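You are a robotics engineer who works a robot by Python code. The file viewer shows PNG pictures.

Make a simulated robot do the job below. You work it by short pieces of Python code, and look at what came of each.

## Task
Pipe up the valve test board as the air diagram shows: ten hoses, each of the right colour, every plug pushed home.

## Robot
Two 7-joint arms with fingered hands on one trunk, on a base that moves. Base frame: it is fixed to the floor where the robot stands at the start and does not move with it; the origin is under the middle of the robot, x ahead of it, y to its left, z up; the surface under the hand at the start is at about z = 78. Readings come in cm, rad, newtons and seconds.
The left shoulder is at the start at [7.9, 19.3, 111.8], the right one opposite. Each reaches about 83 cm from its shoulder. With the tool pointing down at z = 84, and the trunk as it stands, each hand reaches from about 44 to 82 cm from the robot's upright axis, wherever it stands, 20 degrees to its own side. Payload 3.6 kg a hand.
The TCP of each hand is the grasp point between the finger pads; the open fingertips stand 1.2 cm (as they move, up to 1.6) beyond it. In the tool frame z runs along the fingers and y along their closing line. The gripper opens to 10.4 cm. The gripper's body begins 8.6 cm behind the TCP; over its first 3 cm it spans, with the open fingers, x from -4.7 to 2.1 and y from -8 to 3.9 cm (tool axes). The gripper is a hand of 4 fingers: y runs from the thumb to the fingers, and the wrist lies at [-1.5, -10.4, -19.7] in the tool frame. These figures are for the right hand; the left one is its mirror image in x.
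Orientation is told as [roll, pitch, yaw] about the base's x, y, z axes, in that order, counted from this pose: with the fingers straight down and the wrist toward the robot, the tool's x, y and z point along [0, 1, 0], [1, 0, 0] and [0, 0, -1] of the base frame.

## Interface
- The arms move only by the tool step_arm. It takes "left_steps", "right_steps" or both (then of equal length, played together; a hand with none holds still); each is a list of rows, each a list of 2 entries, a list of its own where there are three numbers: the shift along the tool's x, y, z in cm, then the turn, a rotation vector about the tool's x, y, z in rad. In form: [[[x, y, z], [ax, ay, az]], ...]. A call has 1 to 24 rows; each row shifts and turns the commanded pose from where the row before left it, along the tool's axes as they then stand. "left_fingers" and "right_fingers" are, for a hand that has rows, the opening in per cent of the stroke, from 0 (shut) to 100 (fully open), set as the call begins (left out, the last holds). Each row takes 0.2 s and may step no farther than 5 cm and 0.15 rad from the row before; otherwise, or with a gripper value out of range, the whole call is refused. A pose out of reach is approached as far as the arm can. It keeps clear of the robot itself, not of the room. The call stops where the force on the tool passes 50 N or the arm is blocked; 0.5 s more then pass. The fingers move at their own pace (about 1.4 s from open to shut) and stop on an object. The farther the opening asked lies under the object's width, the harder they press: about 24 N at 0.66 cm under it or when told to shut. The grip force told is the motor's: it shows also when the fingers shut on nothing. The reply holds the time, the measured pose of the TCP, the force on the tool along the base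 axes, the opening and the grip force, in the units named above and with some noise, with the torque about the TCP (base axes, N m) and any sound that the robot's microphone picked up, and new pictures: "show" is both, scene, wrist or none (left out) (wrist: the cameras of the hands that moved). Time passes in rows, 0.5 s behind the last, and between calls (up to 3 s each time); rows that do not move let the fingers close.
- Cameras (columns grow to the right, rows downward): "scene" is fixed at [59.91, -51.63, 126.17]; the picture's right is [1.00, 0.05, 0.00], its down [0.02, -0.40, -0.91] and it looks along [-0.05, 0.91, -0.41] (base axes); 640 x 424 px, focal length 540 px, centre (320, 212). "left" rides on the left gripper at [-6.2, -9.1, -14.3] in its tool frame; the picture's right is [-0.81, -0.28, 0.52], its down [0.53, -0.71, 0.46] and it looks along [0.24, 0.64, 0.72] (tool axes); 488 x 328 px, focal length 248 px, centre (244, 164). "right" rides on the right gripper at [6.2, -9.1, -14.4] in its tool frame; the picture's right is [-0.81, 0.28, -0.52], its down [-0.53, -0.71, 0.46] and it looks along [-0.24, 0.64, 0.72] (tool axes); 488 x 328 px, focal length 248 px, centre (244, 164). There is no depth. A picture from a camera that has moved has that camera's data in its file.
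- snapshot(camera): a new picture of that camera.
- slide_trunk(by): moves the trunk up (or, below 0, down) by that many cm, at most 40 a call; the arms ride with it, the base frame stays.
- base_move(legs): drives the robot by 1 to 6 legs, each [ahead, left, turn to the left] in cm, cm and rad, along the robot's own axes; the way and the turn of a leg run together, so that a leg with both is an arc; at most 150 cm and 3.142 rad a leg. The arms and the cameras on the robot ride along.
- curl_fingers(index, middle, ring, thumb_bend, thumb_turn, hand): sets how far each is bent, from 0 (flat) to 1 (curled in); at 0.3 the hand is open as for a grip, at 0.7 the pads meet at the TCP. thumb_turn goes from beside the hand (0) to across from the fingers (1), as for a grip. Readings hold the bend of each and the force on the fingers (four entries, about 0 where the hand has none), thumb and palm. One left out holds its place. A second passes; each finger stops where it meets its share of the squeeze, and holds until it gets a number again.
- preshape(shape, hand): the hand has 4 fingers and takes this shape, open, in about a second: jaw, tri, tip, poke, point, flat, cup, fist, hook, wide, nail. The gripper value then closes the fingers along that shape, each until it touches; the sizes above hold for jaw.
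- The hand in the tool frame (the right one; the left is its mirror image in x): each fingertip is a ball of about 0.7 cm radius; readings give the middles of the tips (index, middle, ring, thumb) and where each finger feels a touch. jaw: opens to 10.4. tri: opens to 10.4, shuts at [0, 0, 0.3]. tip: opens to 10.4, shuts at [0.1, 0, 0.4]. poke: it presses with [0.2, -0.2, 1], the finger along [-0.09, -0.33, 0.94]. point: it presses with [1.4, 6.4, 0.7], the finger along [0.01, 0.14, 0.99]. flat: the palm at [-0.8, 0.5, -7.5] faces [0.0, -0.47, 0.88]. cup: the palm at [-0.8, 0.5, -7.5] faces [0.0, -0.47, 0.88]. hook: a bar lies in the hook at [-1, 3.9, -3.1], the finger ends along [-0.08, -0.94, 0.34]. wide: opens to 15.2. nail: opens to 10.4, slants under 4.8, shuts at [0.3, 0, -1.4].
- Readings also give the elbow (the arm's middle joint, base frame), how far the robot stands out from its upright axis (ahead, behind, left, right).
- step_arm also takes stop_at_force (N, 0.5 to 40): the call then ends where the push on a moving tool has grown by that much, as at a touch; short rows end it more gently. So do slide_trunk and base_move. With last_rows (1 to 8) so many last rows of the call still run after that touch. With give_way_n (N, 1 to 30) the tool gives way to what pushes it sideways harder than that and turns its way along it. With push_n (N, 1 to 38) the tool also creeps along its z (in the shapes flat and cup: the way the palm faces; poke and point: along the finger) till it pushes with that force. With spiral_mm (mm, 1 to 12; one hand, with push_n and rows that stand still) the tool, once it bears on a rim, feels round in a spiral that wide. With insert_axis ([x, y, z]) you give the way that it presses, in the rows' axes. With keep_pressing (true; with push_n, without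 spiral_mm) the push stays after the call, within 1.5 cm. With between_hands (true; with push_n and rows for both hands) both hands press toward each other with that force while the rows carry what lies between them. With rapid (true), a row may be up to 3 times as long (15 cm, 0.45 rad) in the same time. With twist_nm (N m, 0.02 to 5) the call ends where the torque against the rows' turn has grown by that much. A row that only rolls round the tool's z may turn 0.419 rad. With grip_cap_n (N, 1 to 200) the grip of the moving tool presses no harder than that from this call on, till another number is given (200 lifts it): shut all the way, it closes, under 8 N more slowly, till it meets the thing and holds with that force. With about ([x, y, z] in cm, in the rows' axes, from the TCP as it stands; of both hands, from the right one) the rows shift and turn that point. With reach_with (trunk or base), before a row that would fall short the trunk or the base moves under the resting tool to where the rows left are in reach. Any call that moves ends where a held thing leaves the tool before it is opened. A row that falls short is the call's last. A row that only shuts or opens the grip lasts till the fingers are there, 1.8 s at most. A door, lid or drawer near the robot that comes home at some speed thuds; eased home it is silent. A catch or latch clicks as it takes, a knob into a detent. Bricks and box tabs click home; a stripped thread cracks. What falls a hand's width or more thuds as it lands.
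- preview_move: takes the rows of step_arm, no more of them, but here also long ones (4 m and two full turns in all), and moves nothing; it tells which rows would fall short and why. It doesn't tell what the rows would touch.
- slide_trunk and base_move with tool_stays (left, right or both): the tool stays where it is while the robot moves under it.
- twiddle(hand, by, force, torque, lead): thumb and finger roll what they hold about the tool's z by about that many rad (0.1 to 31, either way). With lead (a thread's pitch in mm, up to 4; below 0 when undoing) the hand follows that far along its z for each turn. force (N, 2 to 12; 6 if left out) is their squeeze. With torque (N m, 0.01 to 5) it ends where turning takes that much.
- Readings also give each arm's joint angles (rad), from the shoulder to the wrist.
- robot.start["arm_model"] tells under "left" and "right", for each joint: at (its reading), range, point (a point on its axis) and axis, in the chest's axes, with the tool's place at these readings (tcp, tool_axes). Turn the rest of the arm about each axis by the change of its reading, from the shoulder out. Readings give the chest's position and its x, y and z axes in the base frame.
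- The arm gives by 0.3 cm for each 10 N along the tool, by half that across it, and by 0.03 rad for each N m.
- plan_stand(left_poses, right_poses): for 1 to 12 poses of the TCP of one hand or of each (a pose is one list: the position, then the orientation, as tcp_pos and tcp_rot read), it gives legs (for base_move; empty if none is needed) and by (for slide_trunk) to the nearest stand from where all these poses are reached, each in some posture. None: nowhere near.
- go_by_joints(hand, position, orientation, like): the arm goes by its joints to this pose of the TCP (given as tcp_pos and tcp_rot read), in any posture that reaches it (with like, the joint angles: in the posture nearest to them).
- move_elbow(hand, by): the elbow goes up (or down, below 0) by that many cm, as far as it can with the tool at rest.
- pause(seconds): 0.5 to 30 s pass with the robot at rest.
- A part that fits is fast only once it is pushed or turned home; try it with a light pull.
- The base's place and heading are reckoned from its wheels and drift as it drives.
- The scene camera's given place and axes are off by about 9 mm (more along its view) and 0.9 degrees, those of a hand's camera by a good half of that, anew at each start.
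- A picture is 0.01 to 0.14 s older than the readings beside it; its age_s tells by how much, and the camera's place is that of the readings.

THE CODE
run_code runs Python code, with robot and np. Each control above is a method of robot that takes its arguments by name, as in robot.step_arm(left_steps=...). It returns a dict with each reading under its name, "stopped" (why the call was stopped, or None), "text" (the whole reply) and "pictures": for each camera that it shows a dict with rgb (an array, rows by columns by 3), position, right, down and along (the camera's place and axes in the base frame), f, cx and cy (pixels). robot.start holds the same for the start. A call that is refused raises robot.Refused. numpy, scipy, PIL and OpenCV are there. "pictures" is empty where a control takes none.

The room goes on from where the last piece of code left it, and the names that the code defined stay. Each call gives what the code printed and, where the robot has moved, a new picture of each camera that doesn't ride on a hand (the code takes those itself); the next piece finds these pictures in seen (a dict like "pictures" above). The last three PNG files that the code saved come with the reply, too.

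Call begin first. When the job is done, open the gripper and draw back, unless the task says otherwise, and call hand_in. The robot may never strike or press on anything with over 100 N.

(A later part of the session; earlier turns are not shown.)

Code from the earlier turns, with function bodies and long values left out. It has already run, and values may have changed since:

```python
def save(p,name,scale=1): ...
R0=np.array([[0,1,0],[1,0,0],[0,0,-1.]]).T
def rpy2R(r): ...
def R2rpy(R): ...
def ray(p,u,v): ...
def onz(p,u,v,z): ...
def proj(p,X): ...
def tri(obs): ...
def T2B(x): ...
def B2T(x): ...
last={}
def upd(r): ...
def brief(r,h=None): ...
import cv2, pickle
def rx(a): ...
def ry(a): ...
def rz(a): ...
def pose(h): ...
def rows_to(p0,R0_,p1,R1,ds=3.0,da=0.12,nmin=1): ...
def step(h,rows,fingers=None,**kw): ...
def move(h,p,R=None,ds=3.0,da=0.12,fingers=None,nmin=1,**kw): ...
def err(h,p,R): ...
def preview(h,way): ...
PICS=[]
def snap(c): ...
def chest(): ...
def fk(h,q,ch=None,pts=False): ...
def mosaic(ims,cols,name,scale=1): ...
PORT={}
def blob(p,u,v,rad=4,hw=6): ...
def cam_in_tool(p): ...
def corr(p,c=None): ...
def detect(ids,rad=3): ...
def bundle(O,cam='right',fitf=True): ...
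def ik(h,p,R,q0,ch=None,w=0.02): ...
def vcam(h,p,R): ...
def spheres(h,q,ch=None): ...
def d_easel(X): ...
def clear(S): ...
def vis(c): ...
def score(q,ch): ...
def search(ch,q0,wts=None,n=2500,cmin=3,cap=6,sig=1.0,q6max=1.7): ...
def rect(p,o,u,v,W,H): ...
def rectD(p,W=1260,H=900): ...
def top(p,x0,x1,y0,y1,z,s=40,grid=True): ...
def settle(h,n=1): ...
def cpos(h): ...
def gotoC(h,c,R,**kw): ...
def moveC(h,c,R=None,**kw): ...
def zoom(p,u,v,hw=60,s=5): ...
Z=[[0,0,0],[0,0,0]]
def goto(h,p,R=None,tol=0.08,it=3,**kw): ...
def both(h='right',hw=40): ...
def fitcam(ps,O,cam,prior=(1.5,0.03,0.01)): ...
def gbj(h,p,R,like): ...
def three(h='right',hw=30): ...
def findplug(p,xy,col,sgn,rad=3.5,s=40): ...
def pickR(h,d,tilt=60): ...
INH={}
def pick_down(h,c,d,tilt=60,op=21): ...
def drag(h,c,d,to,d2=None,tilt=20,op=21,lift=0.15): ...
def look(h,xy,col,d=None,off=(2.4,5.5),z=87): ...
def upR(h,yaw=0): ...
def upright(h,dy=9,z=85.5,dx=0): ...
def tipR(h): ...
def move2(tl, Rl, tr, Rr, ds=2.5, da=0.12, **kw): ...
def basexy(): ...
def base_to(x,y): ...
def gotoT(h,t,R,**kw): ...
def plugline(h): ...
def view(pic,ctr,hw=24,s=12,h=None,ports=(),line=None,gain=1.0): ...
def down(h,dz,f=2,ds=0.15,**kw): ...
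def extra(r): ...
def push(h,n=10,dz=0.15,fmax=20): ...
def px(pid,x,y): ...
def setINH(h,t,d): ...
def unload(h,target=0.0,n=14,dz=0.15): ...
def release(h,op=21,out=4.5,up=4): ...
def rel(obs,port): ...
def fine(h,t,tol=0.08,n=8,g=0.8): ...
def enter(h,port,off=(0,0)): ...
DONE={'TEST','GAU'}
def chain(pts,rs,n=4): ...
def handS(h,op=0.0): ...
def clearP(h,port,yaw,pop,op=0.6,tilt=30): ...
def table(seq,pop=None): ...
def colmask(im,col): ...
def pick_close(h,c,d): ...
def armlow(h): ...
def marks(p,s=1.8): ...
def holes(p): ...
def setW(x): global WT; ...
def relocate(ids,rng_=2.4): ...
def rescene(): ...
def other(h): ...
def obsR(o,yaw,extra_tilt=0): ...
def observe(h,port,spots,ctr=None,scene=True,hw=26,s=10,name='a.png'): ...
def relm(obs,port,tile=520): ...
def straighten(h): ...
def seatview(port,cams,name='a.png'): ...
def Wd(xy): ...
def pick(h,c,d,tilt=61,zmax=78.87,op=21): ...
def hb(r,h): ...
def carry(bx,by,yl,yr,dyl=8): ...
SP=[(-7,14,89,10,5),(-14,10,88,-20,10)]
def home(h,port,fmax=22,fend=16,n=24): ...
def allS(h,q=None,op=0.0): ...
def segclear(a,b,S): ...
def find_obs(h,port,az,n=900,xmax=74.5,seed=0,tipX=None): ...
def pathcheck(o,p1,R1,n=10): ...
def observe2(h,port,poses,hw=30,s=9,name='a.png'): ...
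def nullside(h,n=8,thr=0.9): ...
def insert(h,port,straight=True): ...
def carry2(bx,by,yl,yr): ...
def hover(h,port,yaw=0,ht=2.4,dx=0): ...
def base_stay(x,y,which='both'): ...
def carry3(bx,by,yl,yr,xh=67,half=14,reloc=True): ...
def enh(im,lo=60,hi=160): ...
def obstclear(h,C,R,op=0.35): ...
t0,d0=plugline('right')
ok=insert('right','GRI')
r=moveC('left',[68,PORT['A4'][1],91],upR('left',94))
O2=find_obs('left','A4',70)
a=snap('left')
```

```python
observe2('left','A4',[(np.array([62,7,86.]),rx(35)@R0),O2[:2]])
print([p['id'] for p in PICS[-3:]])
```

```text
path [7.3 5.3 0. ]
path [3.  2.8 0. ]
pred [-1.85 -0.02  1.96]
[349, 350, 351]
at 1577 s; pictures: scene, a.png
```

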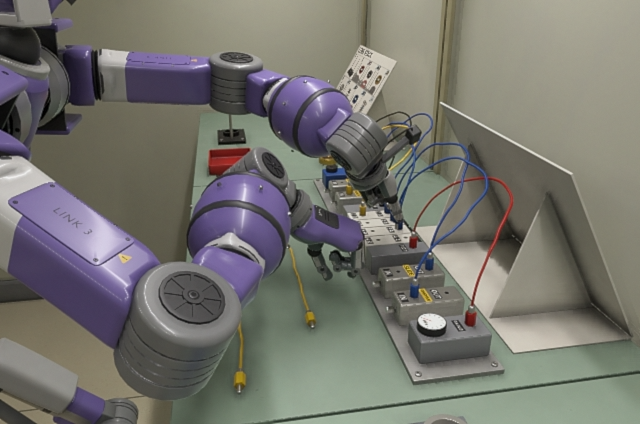

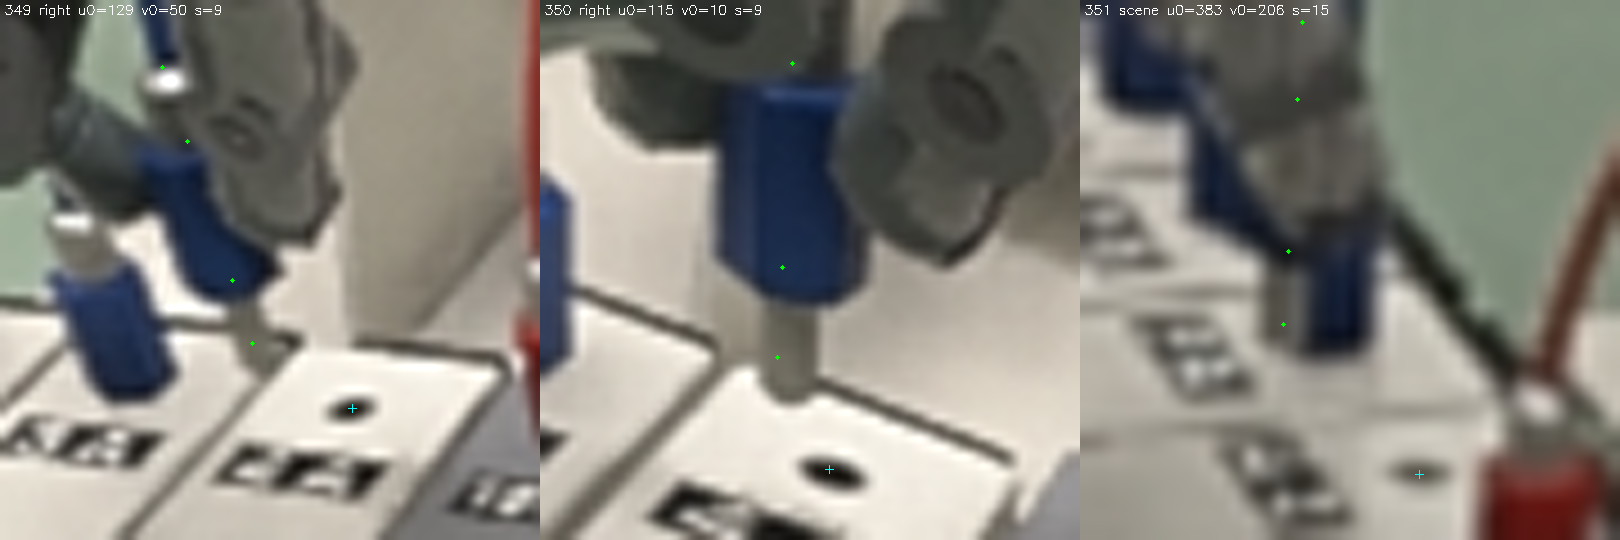

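```python
t,d=relm({349:((351,409),(260,355),(167,78)),350:((832,473),(788,378),(797,90)),351:((1419,473),(1284,330),None)},'A4',540)
setINH('left',t,d)
R=straighten('left');print(np.degrees(R2rpy(R)))
r=gotoT('left',PORT['A4']+[0,0,1.0],R,tol=.15,it=1);hb(r,'left')
observe2('left','A4',[O2[:2],(np.array([62,7,86.]),rx(35)@R0)])
print([p['id'] for p in PICS[-3:]])
```

```text
tip-port [-1.89 -0.13  2.08] [array([-0.1, -0.3]), array([-0. , -0.3]), array([-0.1,  0.3])] dir [-0.02 -0.03 -1.  ]
INH left (array([ 1.29, -0.1 ,  2.89]), array([ 0.5 , -0.02,  0.87]))
[-29.89  -1.25  93.88]
l C=[79.14 22.94 86.74] F=[ 0.32 -0.39  0.2 ] gf=5.5 tips=[-0.08, 1.32, 0.35],[-0.09, -1.17, 0.21] touch=[[0.03, 0.83, 0.27], None, None, [-0.06, -0.52, 0.39]]  
path [2.5 2.7 0. ]
path [3.  3.1 0. ]
pred [0.01 0.12 1.2 ]
[352, 353, 354]
at 1582 s; pictures: scene, a.png
```

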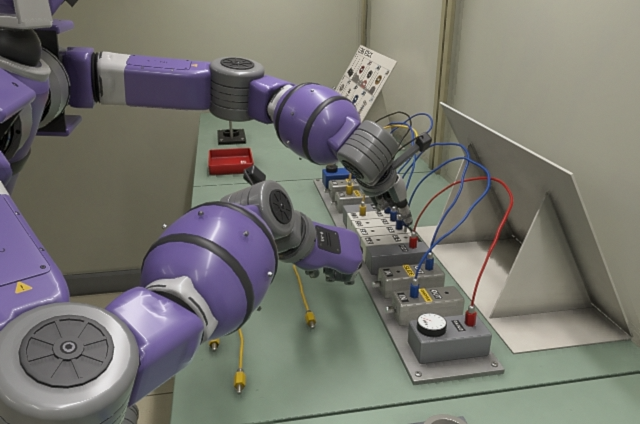

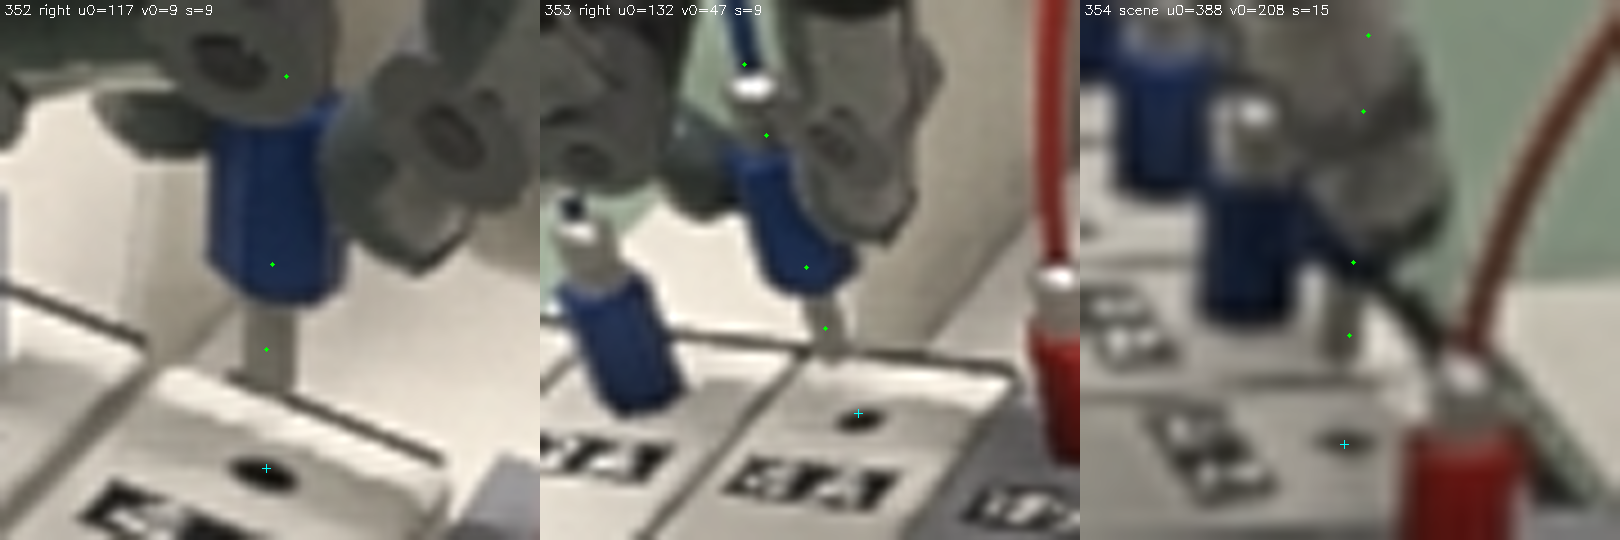

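```python
t,d=relm({352:((264,473),(268,371),(278,125)),353:((858,420),(829,344),(750,85)),354:((1344,443),(1340,345),None)},'A4',540)
setINH('left',t,d)
ok=insert('left','A4');print(ok)
a=snap('right');mosaic([view(a,PORT['A4']+[0,0,1.5],30,9)],1,'a.png')
```

```text
tip-port [-0.14  0.    1.35] [array([-0. , -0.2]), array([0.1, 0.2]), array([ 0., -0.])] dir [-0.05 -0.05 -1.  ]
INH left (array([ 1.47, -0.22,  2.87]), array([ 0.55, -0.06,  0.83]))
fine 1 [0.04 0.02 0.04]
fine 3 [-0.01  0.06  0.13]
l C=[79.07 22.83 85.42] F=[-0.24 -0.56  0.9 ] gf=6.6 tips=[-0.13, 1.18, 0.38],[-0.03, -1.12, 0.36] touch=[[-0.02, 0.7, 0.26], None, None, [-0.1, -0.57, 0.3]] stopped in row 7 (left hand): the force on the tool changed by as much 
tip [-0.05  0.04 -0.18]
-0.14:4 -0.24:6 -0.28:9 -0.30:12 -0.32:12 -0.31:15 -0.33:18 -0.46:20
end [ 0.05  0.21 -0.46] [-1.6  -0.23 20.2 ] [27.0, 0.0, 0.1, 0.1, 26.6, 0.1] [[-0.07, 0.82, 0.3], None, None, [-0.18, -0.5, 0.18]]
False
at 1594 s; pictures: scene, a.png
```

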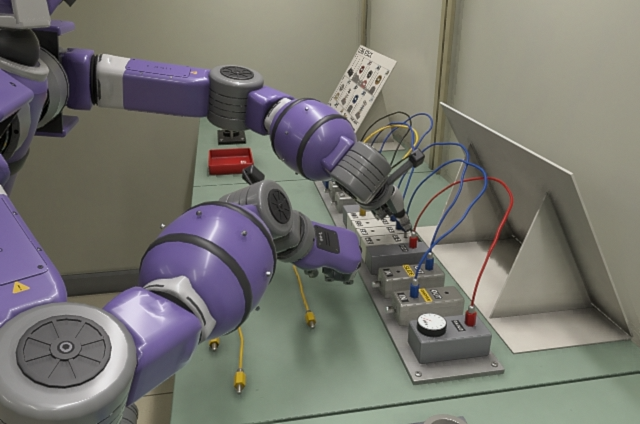

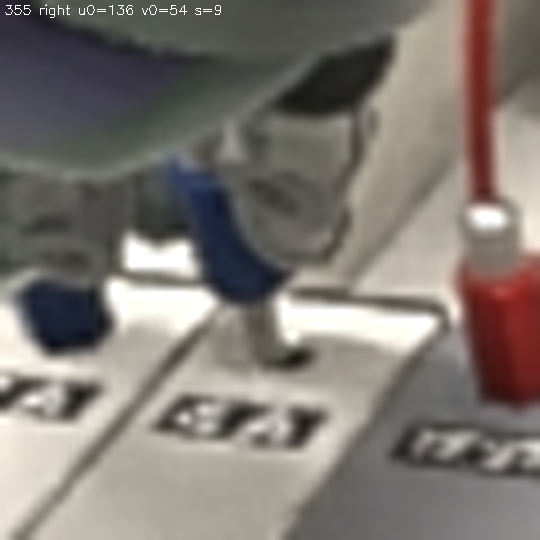

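```python
unload('left',2)
r=step('left',[Z]*2,0,grip_cap_n=12)
p,R=pose('left');r=move('left',p+[0,0,0.45],R,ds=0.2);r=settle('left',2);hb(r,'left')
observe2('left','A4',[(np.array([62,7,86.]),rx(35)@R0),O2[:2]])
print([p['id'] for p in PICS[-3:]])
```

```text
unloaded [79.08 23.05 85.34] [0.89 1.12 2.7 ] 24.0 []
l C=[79.06 22.94 85.61] F=[0.21 0.46 0.3 ] gf=5.4 tips=[-0.08, 1.32, 0.36],[-0.14, -1.12, 0.34] touch=[[-0.08, 0.73, 0.43], None, None, [-0.12, -0.52, 0.31]]  
path [4.3 5.3 0. ]
path [0.9 2.8 0. ]
skipped
pred [-0.07  0.17  0.01]
[355, 356, 357]
at 1600 s; pictures: scene, a.png
```

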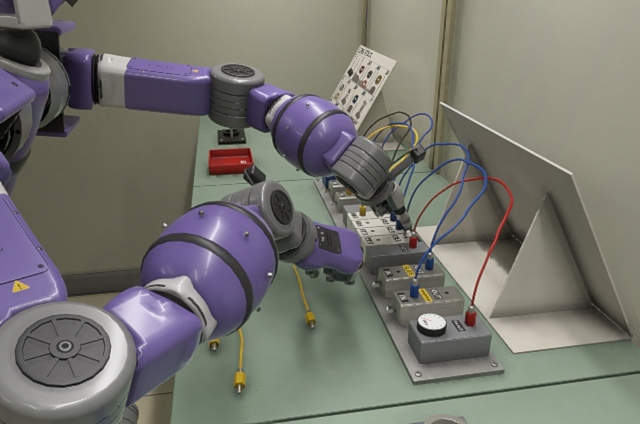

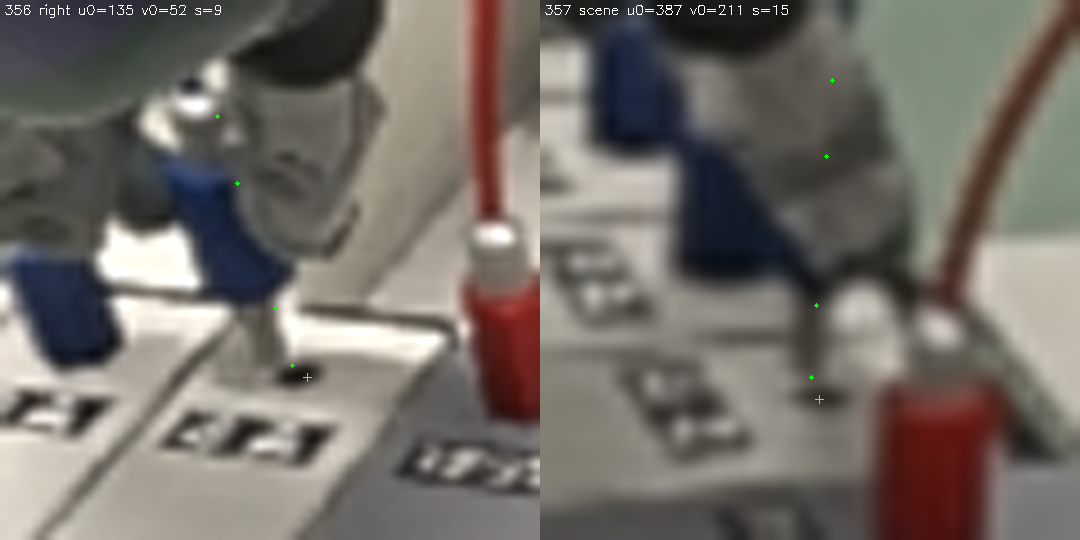

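```python
t,d=relm({356:((298,376),(268,353),(193,100)),357:((816,399),(810,365),None)},'A4',540)
print(plugline('left')[1])
d=plugline('left')[1]
setINH('left',t,d)
fine('left',PORT['A4']+[0,0,0.45])
O3=find_obs('left','A4',65)
observe2('left','A4',[(np.array([62,7,86.]),rx(35)@R0),O3[:2]])
print([p['id'] for p in PICS[-3:]])
```

```text
tip-port [0.06 0.46 0.27] [array([0.1, 0.2]), array([ 0.1, -0.2])] dir [-0.01  0.01 -1.  ]
[-0.  0. -1.]
INH left (array([1.33, 0.06, 2.94]), array([ 0.55, -0.06,  0.83]))
fine 2 [ 0.02 -0.01  0.03]
obs -4.9 pen 0.03 dist 31.4 az 65 el 30 tcp [63.07 13.39 83.28] rpy [32.  2. -4.] cl 2.5
path [4.2 5.3 0. ]
path [2.5 2.5 0. ]
pred [ 0.01 -0.03  0.47]
[358, 359, 360]
at 1606 s; pictures: scene, a.png
```

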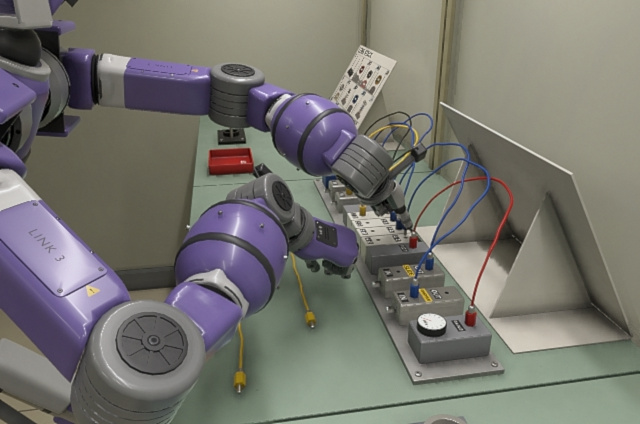

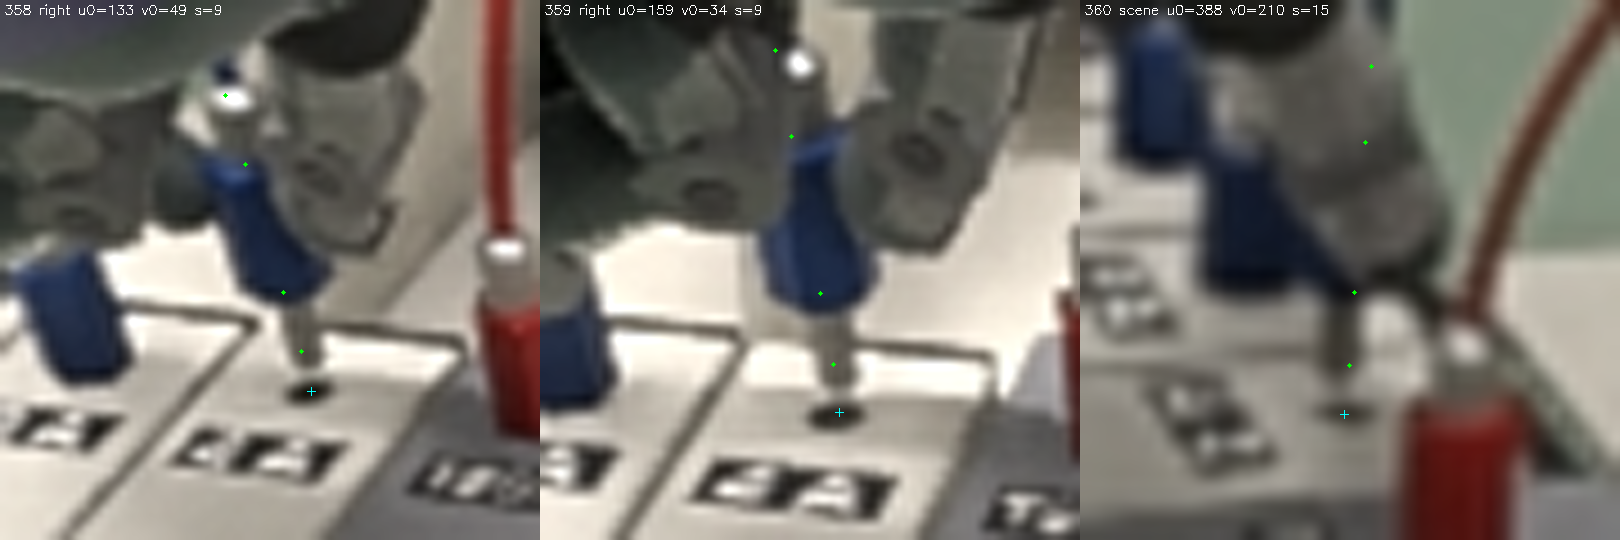

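```python
t,d=relm({358:((308,391),(307,356),(231,96)),359:((836,416),(836,372),(799,62)),360:((1344,413),(1341,368),None)},'A4',540)
setINH('left',t,plugline('left')[1])
r=moveC('right',cpos('right')+[-2,-3,1]);
def insert2(h,port):
    fine(h,PORT[port]+[0,0,0.3],tol=0.1)
    r=down(h,1.0,f=2);dep=tipR(h)[2]-PORT[port][2];print('tip',tipR(h)-PORT[port])
    if dep>-0.28:
        print('NOT IN',dep);return False
    return finish(h,port)
def finish(h,port):
    r=step(h,[Z]*2,0,grip_cap_n=200)
    ok=home(h,port,fmax=18.5)
    if not ok and tipR(h)[2]-PORT[port][2]<-0.65:
        unload(h,3);nullside(h);r=step(h,[Z]*3,0,grip_cap_n=3);nullside(h);r=step(h,[Z]*3,0,grip_cap_n=200)
        ok=home(h,port,fmax=24)
    if ok:
        unload(h,0);unload(h,-3.5)
        if tipR(h)[2]-PORT[port][2]>-0.9: print('CAME BACK UP');return False
        DONE.add(port)
    return ok
ok=insert2('left','A4');print(ok)
a=snap('right');mosaic([view(a,PORT['A4']+[0,0,1.5],30,9)],1,'a.png')
```

```text
tip-port [-0.14 -0.22  0.73] [array([-0.4, -0.1]), array([0.3, 0.1]), array([0.1, 0. ])] dir [ 0.09  0.09 -0.99]
INH left (array([ 1.45, -0.11,  2.8 ]), array([ 0.55, -0.06,  0.83]))
fine 2 [ 0.02  0.02 -0.08]
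l C=[79.19 22.63 85.05] F=[-0.19  0.05 -0.7 ] gf=7.0 tips=[-0.08, 1.32, 0.36],[-0.16, -0.98, 0.2] touch=[[-0.08, 0.93, 0.42], None, None, [-0.11, -0.47, 0.26]] stopped in row 7 (left hand): the force on the tool changed by as much 
tip [ 0.03 -0.04 -0.47]
-0.46:2 -0.69:3 -0.70:2 -0.88:4 -0.92:7 -1.13:10 -1.16:10 -1.13:11 -1.40:8 -1.57:9['heard: snap'] -1.60:12 -1.75:15 -1.76:16
end [ 0.01 -0.01 -1.76] [-1.49  1.08 16.2 ] [25.7, 0.0, 0.1, 0.0, 25.5, 0.1] [[-0.16, 0.98, 0.38], None, None, [-0.23, -0.39, 0.18]]
unloaded [78.97 22.64 84.1 ] [-2.46 -1.67 -3.8 ] 22.6 []
unloaded [78.97 22.64 84.1 ] [-2.46 -1.67 -3.8 ] 22.6 []
True
at 1625 s; pictures: scene, a.png
```

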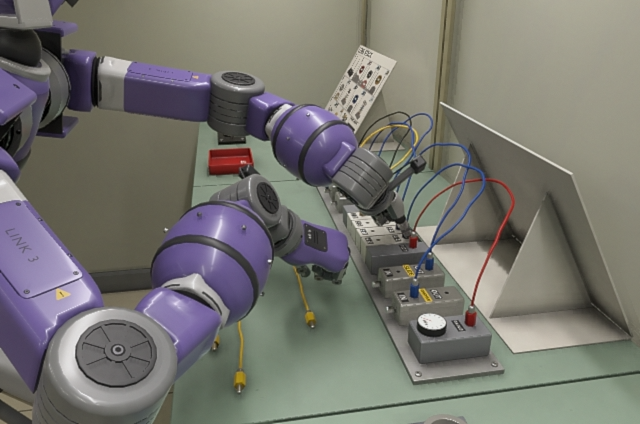

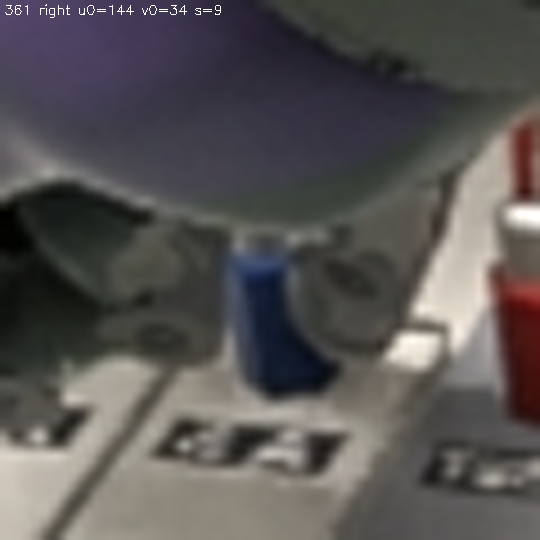

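```python
r=moveC('right',[58,-3,89],R0)
release('left',op=17,out=5)
r=moveC('left',[70,23,92],ds=1.5,stop_at_force=5);hb(r,'left')
r=moveC('left',[64,27,93],rz(45)@rx(-20)@R0,ds=1.5);hb(r,'left')
r=moveC('left',[60,34,92],R0);r=settle('left')
a=snap('left');b=snap('right')
mosaic([marks(a,1.6),marks(b,1.6)],2,'b.png')
```

```text
l C=[73.99 21.63 88.4 ] F=[-0.22  0.36  0.1 ] gf=0.1 tips=[-0.15, 1.56, 0.38],[0.1, -1.56, 0.27] touch=None  
l C=[72.13 22.5  90.  ] F=[-0.46 -0.61 -0.8 ] gf=0.1 tips=[-0.15, 1.56, 0.38],[0.1, -1.56, 0.27] touch=None  ['left hand out of reach, approached as far as the arm can: row 3 (row 3: joint 6, 7 at its end (1 is at the shoulder); short by 1.5 cm and 0.0 rad)']
l C=[64.05 26.98 93.03] F=[-0.26 -0.66 -0.4 ] gf=0.0 tips=[-0.15, 1.56, 0.38],[0.1, -1.56, 0.27] touch=None
at 1638 s; pictures: scene, b.png
```

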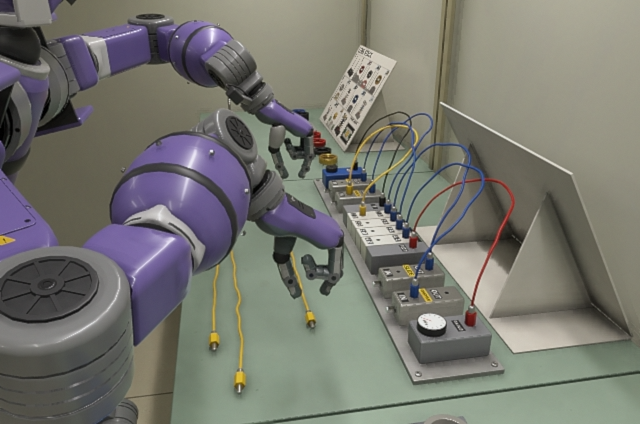

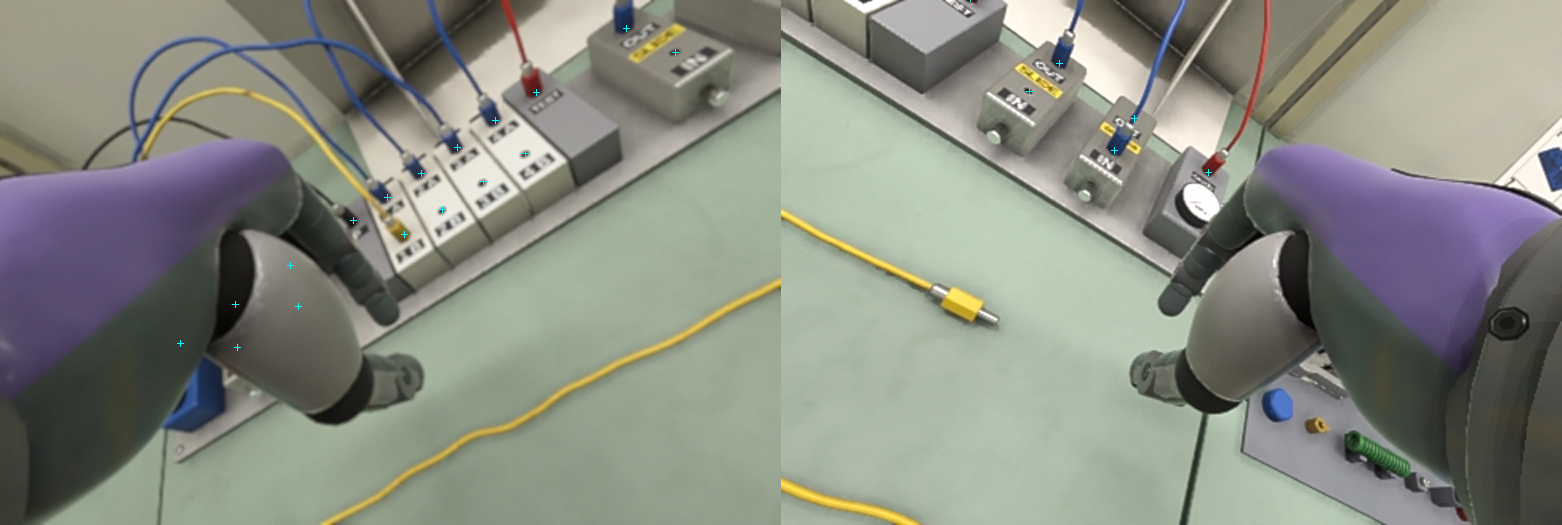

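```python
base_to(6,30)
cl,dl,im1=look('left',[57.9,53.9],'yellow',d=np.array([.3,.95]));cr,dr,im2=look('right',[58.9,5.8],'yellow')
mosaic([im1,im2],2,'a.png')
mosaic([PICS[-2]['rgb'],PICS[-1]['rgb']],2,'b.png')
```

```text
base [ 5.36 30.47] 1.626085791453734 None
left yellow [57.68 54.  ] [0.3  0.96]
right yellow [58.99  6.08] [ 0.02 -1.  ]
at 1646 s; pictures: scene, a.png, b.png
```

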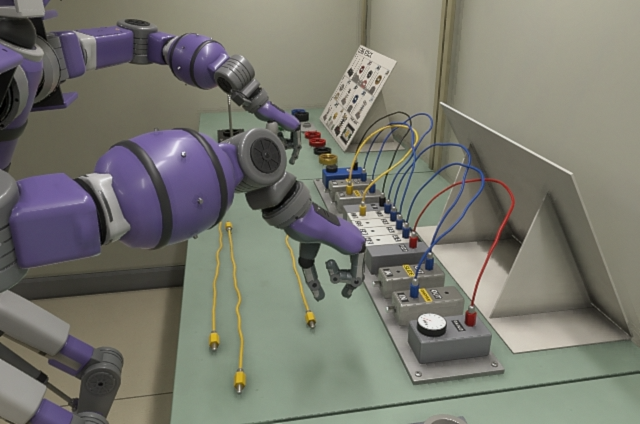

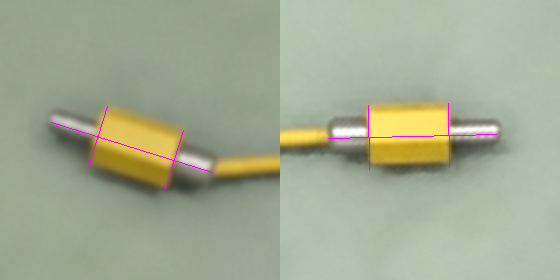

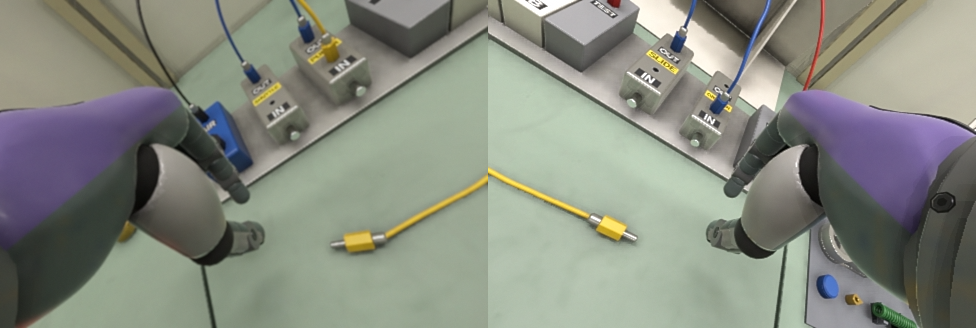

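```python
i1=pick('right',cr,dr)
upright('right',dy=4.0)
cl2,dl2,im1=findplug(snap('left'),cl-[0,1],'yellow',dl);print(cl2,dl2)
b=snap('right')
mosaic([cv2.resize(i1[0],(328,328)),cv2.resize(im1,(328,328)),b['rgb']],3,'a.png')
```

```text
arm low 89.68048757592383 [1.887, 0.602, -1.847, 1.895, 0.321, -2.011, 0.93]
STOPPED stopped in row 12 (right hand): the force on the tool changed by as much as was asked; the commanded pose now lies on the row's line, as far along as the tool got
r C=[59.    6.69 78.68] F=[0.12 0.07 1.5 ] gf=0.1 tips=[0.01, 1.78, 0.45],[-0.11, -1.89, 0.27] touch=[[0.43, 1.85, 1.02], None, None, [0.4, -2.13, 0.98]] stopped in row 12 (right hand): the force on the tool changed by as mu 
target [58.98  6.48]
r C=[59.06  6.59 78.75] F=[-0.16 -0.68  2.7 ] gf=2.7 tips=[0.07, 1.41, 0.43],[0.07, -1.34, 0.3] touch=[[0.21, 1.06, 0.63], None, None, [0.14, -0.69, 0.33]]  
r C=[58.99  6.44 79.55] F=[-0.51  0.43 -0.5 ] gf=3.2 tips=[0.07, 1.41, 0.43],[-0.04, -1.18, 0.36] touch=[[0.09, 0.82, 0.41], None, None, [0.17, -0.6, 0.35]]  
r C=[59.    6.46 79.54] F=[0.26 0.25 0.2 ] gf=5.3 tips=[0.09, 1.3, 0.39],[-0.04, -1.18, 0.36] touch=[[0.06, 0.84, 0.43], None, None, [0.11, -0.66, 0.35]]  
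r C=[59.13 10.53 85.38] F=[-0.44 -0.1   0.4 ] gf=5.0 tips=[0.09, 1.3, 0.39],[0.16, -1.2, 0.3] touch=[[0.08, 0.8, 0.34], None, None, [0.21, -0.66, 0.42]]  
[57.6  53.07] [-0.01  1.  ]
at 1667 s; pictures: scene, a.png
```

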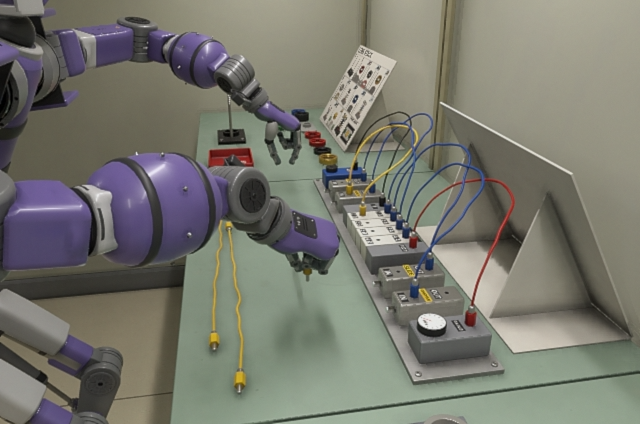

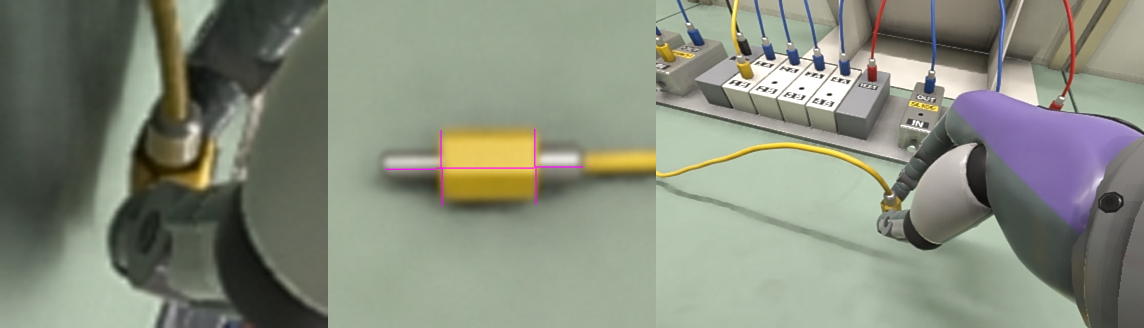

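```python
r=moveC('right',cpos('right')+[0,0.8,0]);r=settle('right',2)
cl2,dl2,im1=findplug(snap('left'),cl2,'yellow',1);print(cl2,dl2)
i1=pick('left',cl2,dl2)
upright('left',dy=8.5,z=87)
a=snap('left');b=snap('right')
mosaic([cv2.resize(i1[0],(328,328)),a['rgb'],b['rgb']],3,'a.png')
```

```text
[57.61 53.06] [-0.02  1.  ]
arm low 89.41515586313551 [2.129, 0.346, -2.162, 1.826, 0.665, -1.932, 1.216]
STOPPED stopped in row 12 (left hand): the force on the tool changed by as much as was asked; the commanded pose now lies on the row's line, as far along as the tool got
l C=[57.71 52.73 78.7 ] F=[-0.74 -0.95  2.5 ] gf=0.1 tips=[-0.05, 1.83, 0.37],[0.12, -1.87, 0.31] touch=[None, None, None, [-0.34, -2.16, 1.05]] stopped in row 12 (left hand): the force on the tool changed by as muc 
target [57.62 52.66]
l C=[57.57 52.81 78.76] F=[0.67 0.66 3.3 ] gf=5.9 tips=[0.01, 1.37, 0.45],[0.02, -1.18, 0.28] touch=[[-0.09, 1.13, 0.6], None, None, [-0.07, -0.55, 0.38]]  
l C=[57.58 52.8  79.63] F=[ 0.33  1.36 -0.6 ] gf=3.3 tips=[0.01, 1.37, 0.45],[0.05, -1.17, 0.42] touch=[[0.03, 0.9, 0.4], None, None, [-0.15, -0.66, 0.43]]  
l C=[57.58 52.79 79.62] F=[0.12 0.49 0.1 ] gf=5.3 tips=[0.07, 1.31, 0.42],[0.04, -1.13, 0.31] touch=[[-0.01, 0.92, 0.38], None, None, [-0.17, -0.56, 0.38]]  
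l C=[57.62 44.31 86.99] F=[ 0.25 -0.26 -0.6 ] gf=5.1 tips=[-0.14, 1.28, 0.3],[-0.01, -1.23, 0.29] touch=[[0.18, 0.78, 0.33], None, None, [-0.19, -0.61, 0.37]]
at 1687 s; pictures: scene, a.png
```

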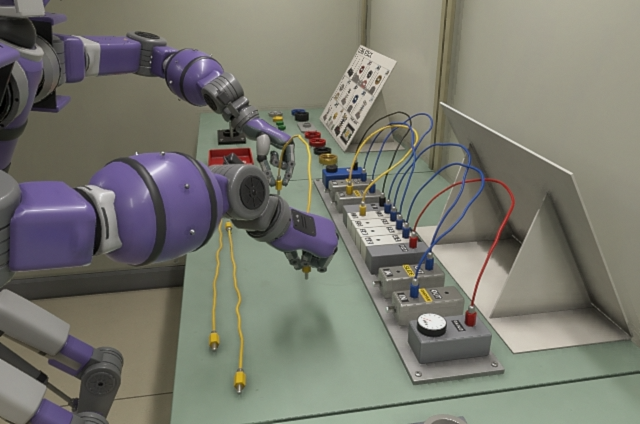

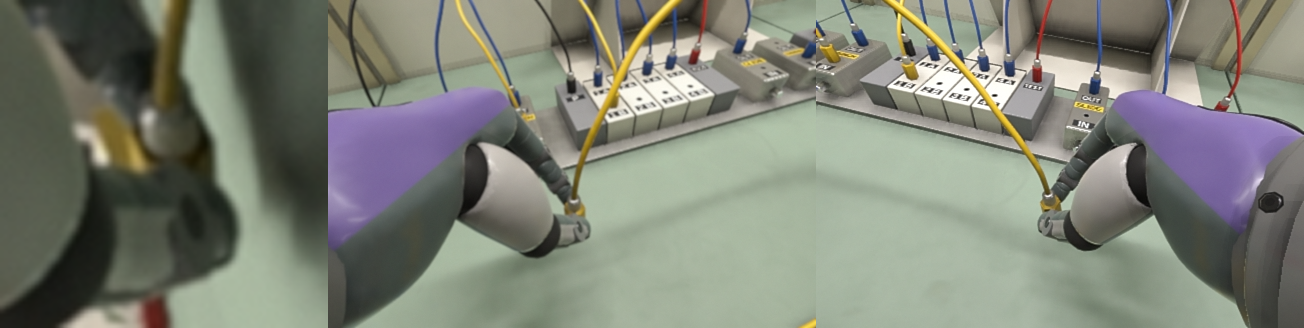

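```python
carry3(8,40,54,23,xh=66.5)
for y in (-10,-20,-30,-40): print(y,np.round(clearP('left','SHI',y,DONE,.4),2),np.round(clearP('right','B3',y,DONE,.4),2),np.round(clearP('right','B3',y,DONE,.4,tilt=38),2))
```

```text
base [ 8.65 40.59] 1.8552689095060635 None
l C=[66.49 54.   89.93] F=[-0.51  0.02 -0.6 ] gf=5.3 tips=[-0.09, 1.27, 0.46],[0.07, -1.2, 0.41] touch=[[0.11, 0.79, 0.31], None, None, [-0.12, -0.62, 0.35]]  
r C=[66.49 23.17 90.07] F=[ 0.39 -0.51  0.1 ] gf=5.4 tips=[0.14, 1.18, 0.36],[-0.02, -1.22, 0.24] touch=[[0.02, 0.83, 0.33], None, None, [0.07, -0.66, 0.41]]  
world shift [ 0.71  2.63 -0.07  1.81] score 5.0 6 rms 0.24
-10 [1.64 1.65] [1.72 1.58] [1.69 1.57]
-20 [1.91 2.21] [2.   1.93] [2.   1.95]
-30 [2.21 2.69] [2.3 2.2] [2.33 2.31]
-40 [2.48 2.98] [2.55 2.58] [2.54 2.81]
at 1692 s; pictures: scene, b.png
```

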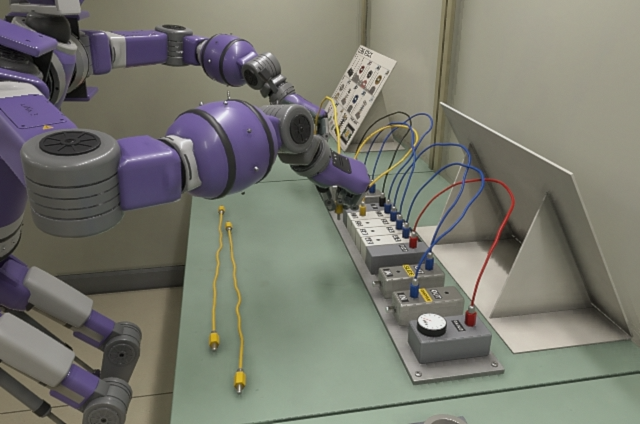

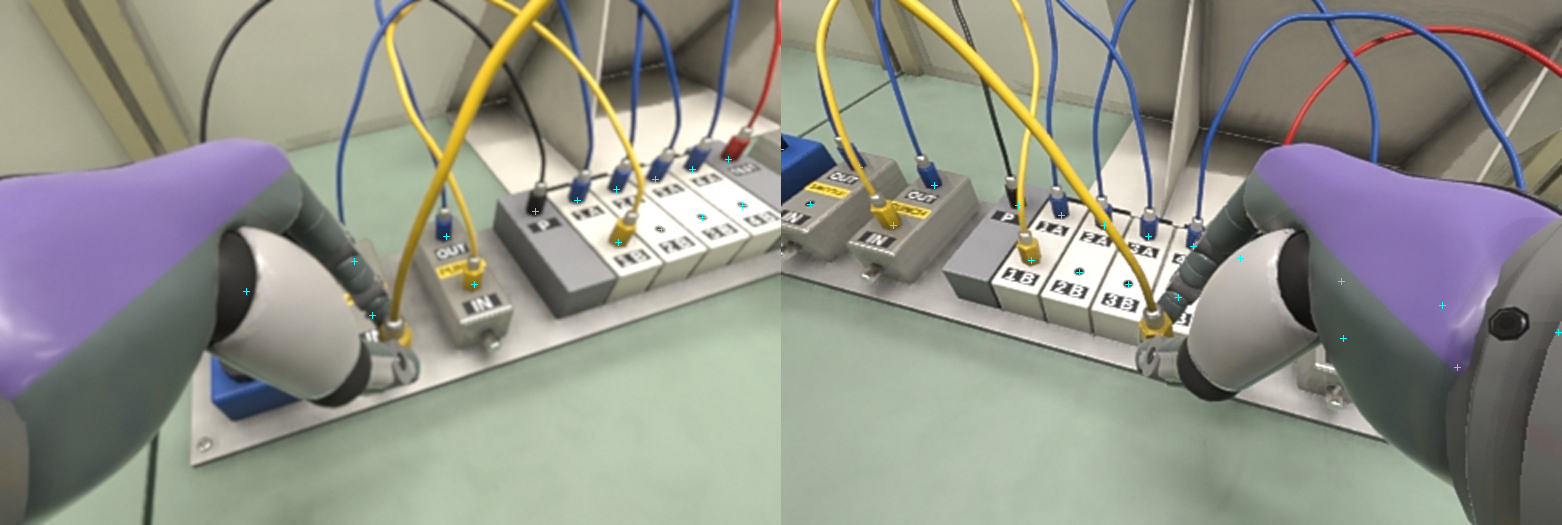

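```python
rescene()
hover('left','SHI',yaw=-20,ht=1.45)
ims=observe('left','SHI',SP,hw=30,s=9)
print([p['id'] for p in PICS[-3:]])
```

```text
l C=[73.19 54.41 86.83] F=[ 0.16  0.68 -0.1 ] gf=5.4 tips=[-0.09, 1.27, 0.46],[0.01, -1.17, 0.29] touch=[[0.11, 0.79, 0.32], None, None, [-0.11, -0.63, 0.41]]  
tile 540 pred [0.02 0.09 1.59]
[378, 379, 380]
at 1704 s; pictures: scene, a.png
```

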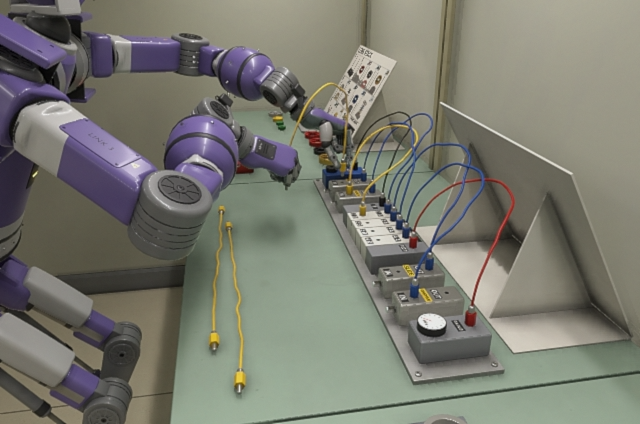

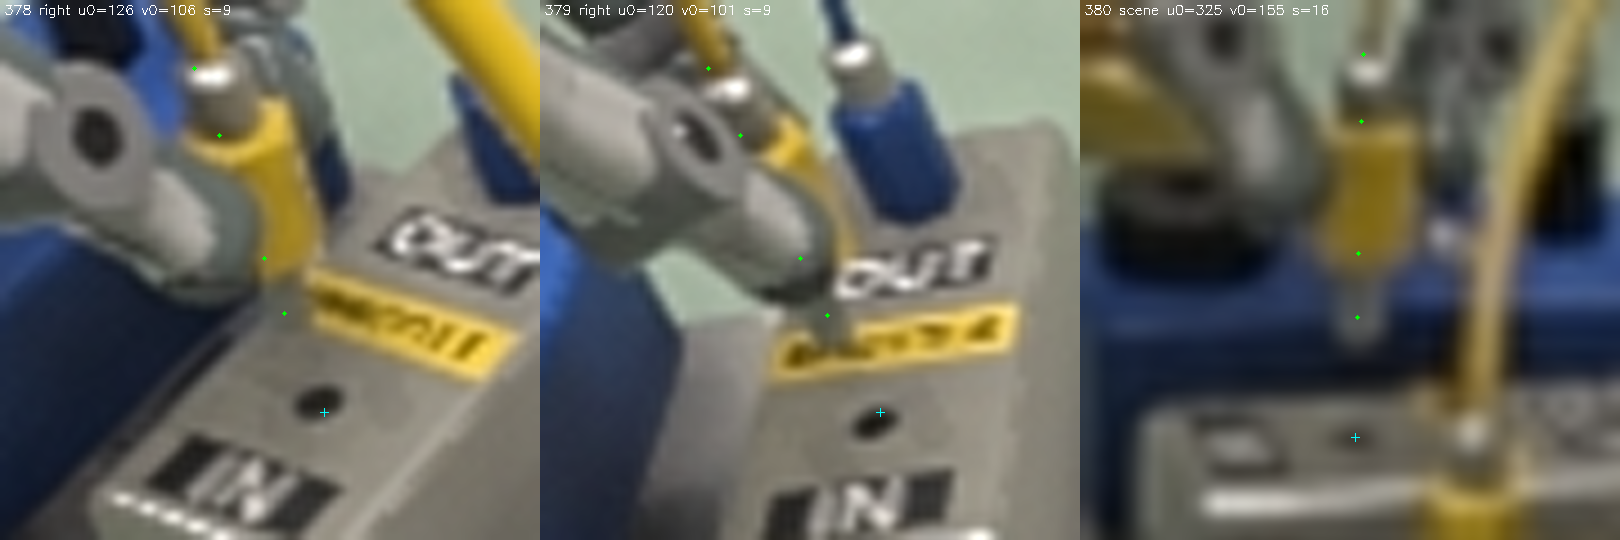

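```python
t,d=relm({378:((319,403),(289,315),(209,74)),379:((875,423),(833,330),(728,88)),380:((1355,438),(1358,333),(1368,68))},'SHI',540)
setINH('left',t,d)
fine('left',PORT['SHI']+[0,0,0.6])
ok=insert2('left','SHI');print(ok)
a=snap('right');mosaic([view(a,PORT['SHI']+[0,0,1.5],30,9)],1,'a.png')
```

```text
tip-port [ 0.03 -0.02  1.66] [array([ 0., -0.]), array([0.1, 0.3]), array([ 0.1, -0.1])] dir [-0.01  0.03 -1.  ]
INH left (array([ 1.1 , -0.01,  2.89]), array([0.5 , 0.  , 0.86]))
fine 7 [ 0.02 -0.07 -0.03]
fine 6 [-0.02  0.03 -0.05]
l C=[72.99 54.43 84.96] F=[ 0.19 -0.05  0.3 ] gf=7.3 tips=[-0.09, 1.2, 0.37],[0.02, -1.16, 0.31] touch=[[0.04, 0.67, 0.37], None, None, [-0.05, -0.74, 0.42]] stopped in row 7 (left hand): the force on the tool changed by as much 
tip [-0.14 -0.01 -0.43]
-0.45:2 -0.61:2 -0.59:5 -0.94:5 -0.91:5 -1.01:7 -1.08:10 -1.12:9 -1.11:11 -1.55:8['heard: snap'] -1.67:10 -1.68:11 -1.70:14 -1.72:16 -1.73:19
end [-0.06  0.08 -1.73] [-1.87  2.51 18.6 ] [26.1, 0.1, 0.0, 0.0, 27.1, 0.0] [[-0.1, 0.73, 0.26], None, None, [-0.17, -0.57, 0.21]]
unloaded [72.99 54.36 83.73] [ 3.28 -0.89  0.3 ] 24.1 []
unloaded [73.07 54.48 83.89] [ 0.47 -0.63 -4.5 ] 24.0 []
True
at 1735 s; pictures: scene, a.png
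```

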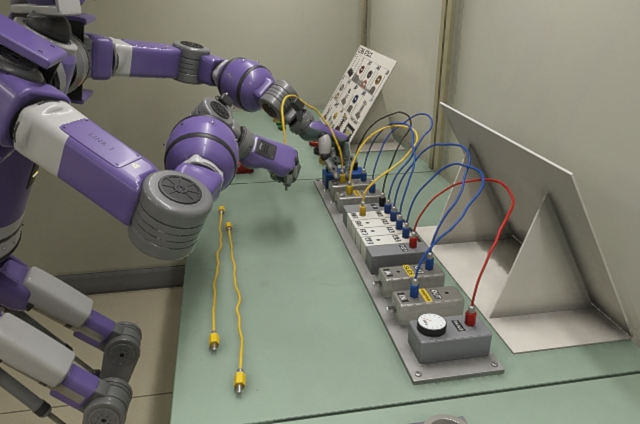

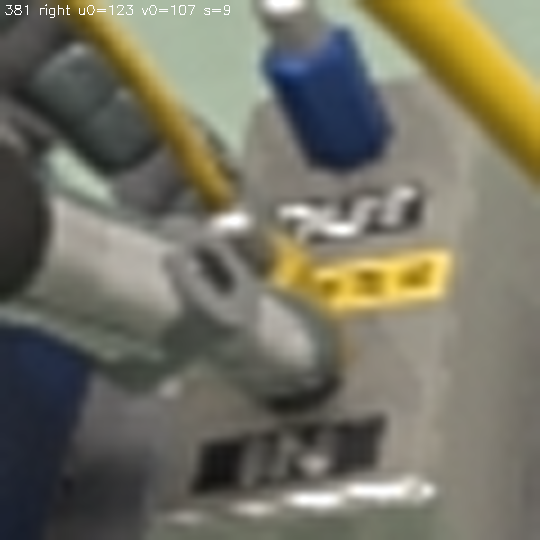

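```python
r=moveC('right',[64,30,90],upR('right'));hb(r,'right')
release('left',op=21,out=3.5,up=5)
r=moveC('left',[62,cpos('left')[1]+1,90],ds=1.5,stop_at_force=5);hb(r,'left')
hover('right','B3',yaw=-25,ht=1.6)
ims=observe('right','B3',[(-14,10,88,-20,10),(-8,14,89,10,5)],hw=30,s=9)
print([p['id'] for p in PICS[-3:]])
```

```text
r C=[63.82 30.   89.93] F=[ 0.56 -0.24  0.8 ] gf=5.4 tips=[0.1, 1.04, 0.42],[-0.07, -0.9, 0.23] touch=[[0.09, 0.64, 0.25], None, None, [0.0, -0.77, 0.22]]  
STOPPED stopped in row 4 (left hand): the force on the tool changed by as much as was asked; the commanded pose now lies on the row's line, as far along as the tool got
l C=[71.88 57.69 88.76] F=[-0.17 -0.27 -1.1 ] gf=0.0 tips=[0.0, 1.93, 0.51],[0.06, -1.86, 0.26] touch=None  
l C=[62.13 58.66 89.92] F=[ 1.21 -0.09 -0.9 ] gf=0.1 tips=[0.0, 1.93, 0.51],[0.06, -1.86, 0.26] touch=None  
r C=[74.11 27.39 86.95] F=[-0.22  0.36 -0.4 ] gf=11.9 tips=[0.54, 0.39, 0.36],[0.03, -0.46, 0.17] touch=None  
tile 540 pred [ 0.05 -0.05  1.45]
[382, 383, 384]
at 1761 s; pictures: scene, a.png
```

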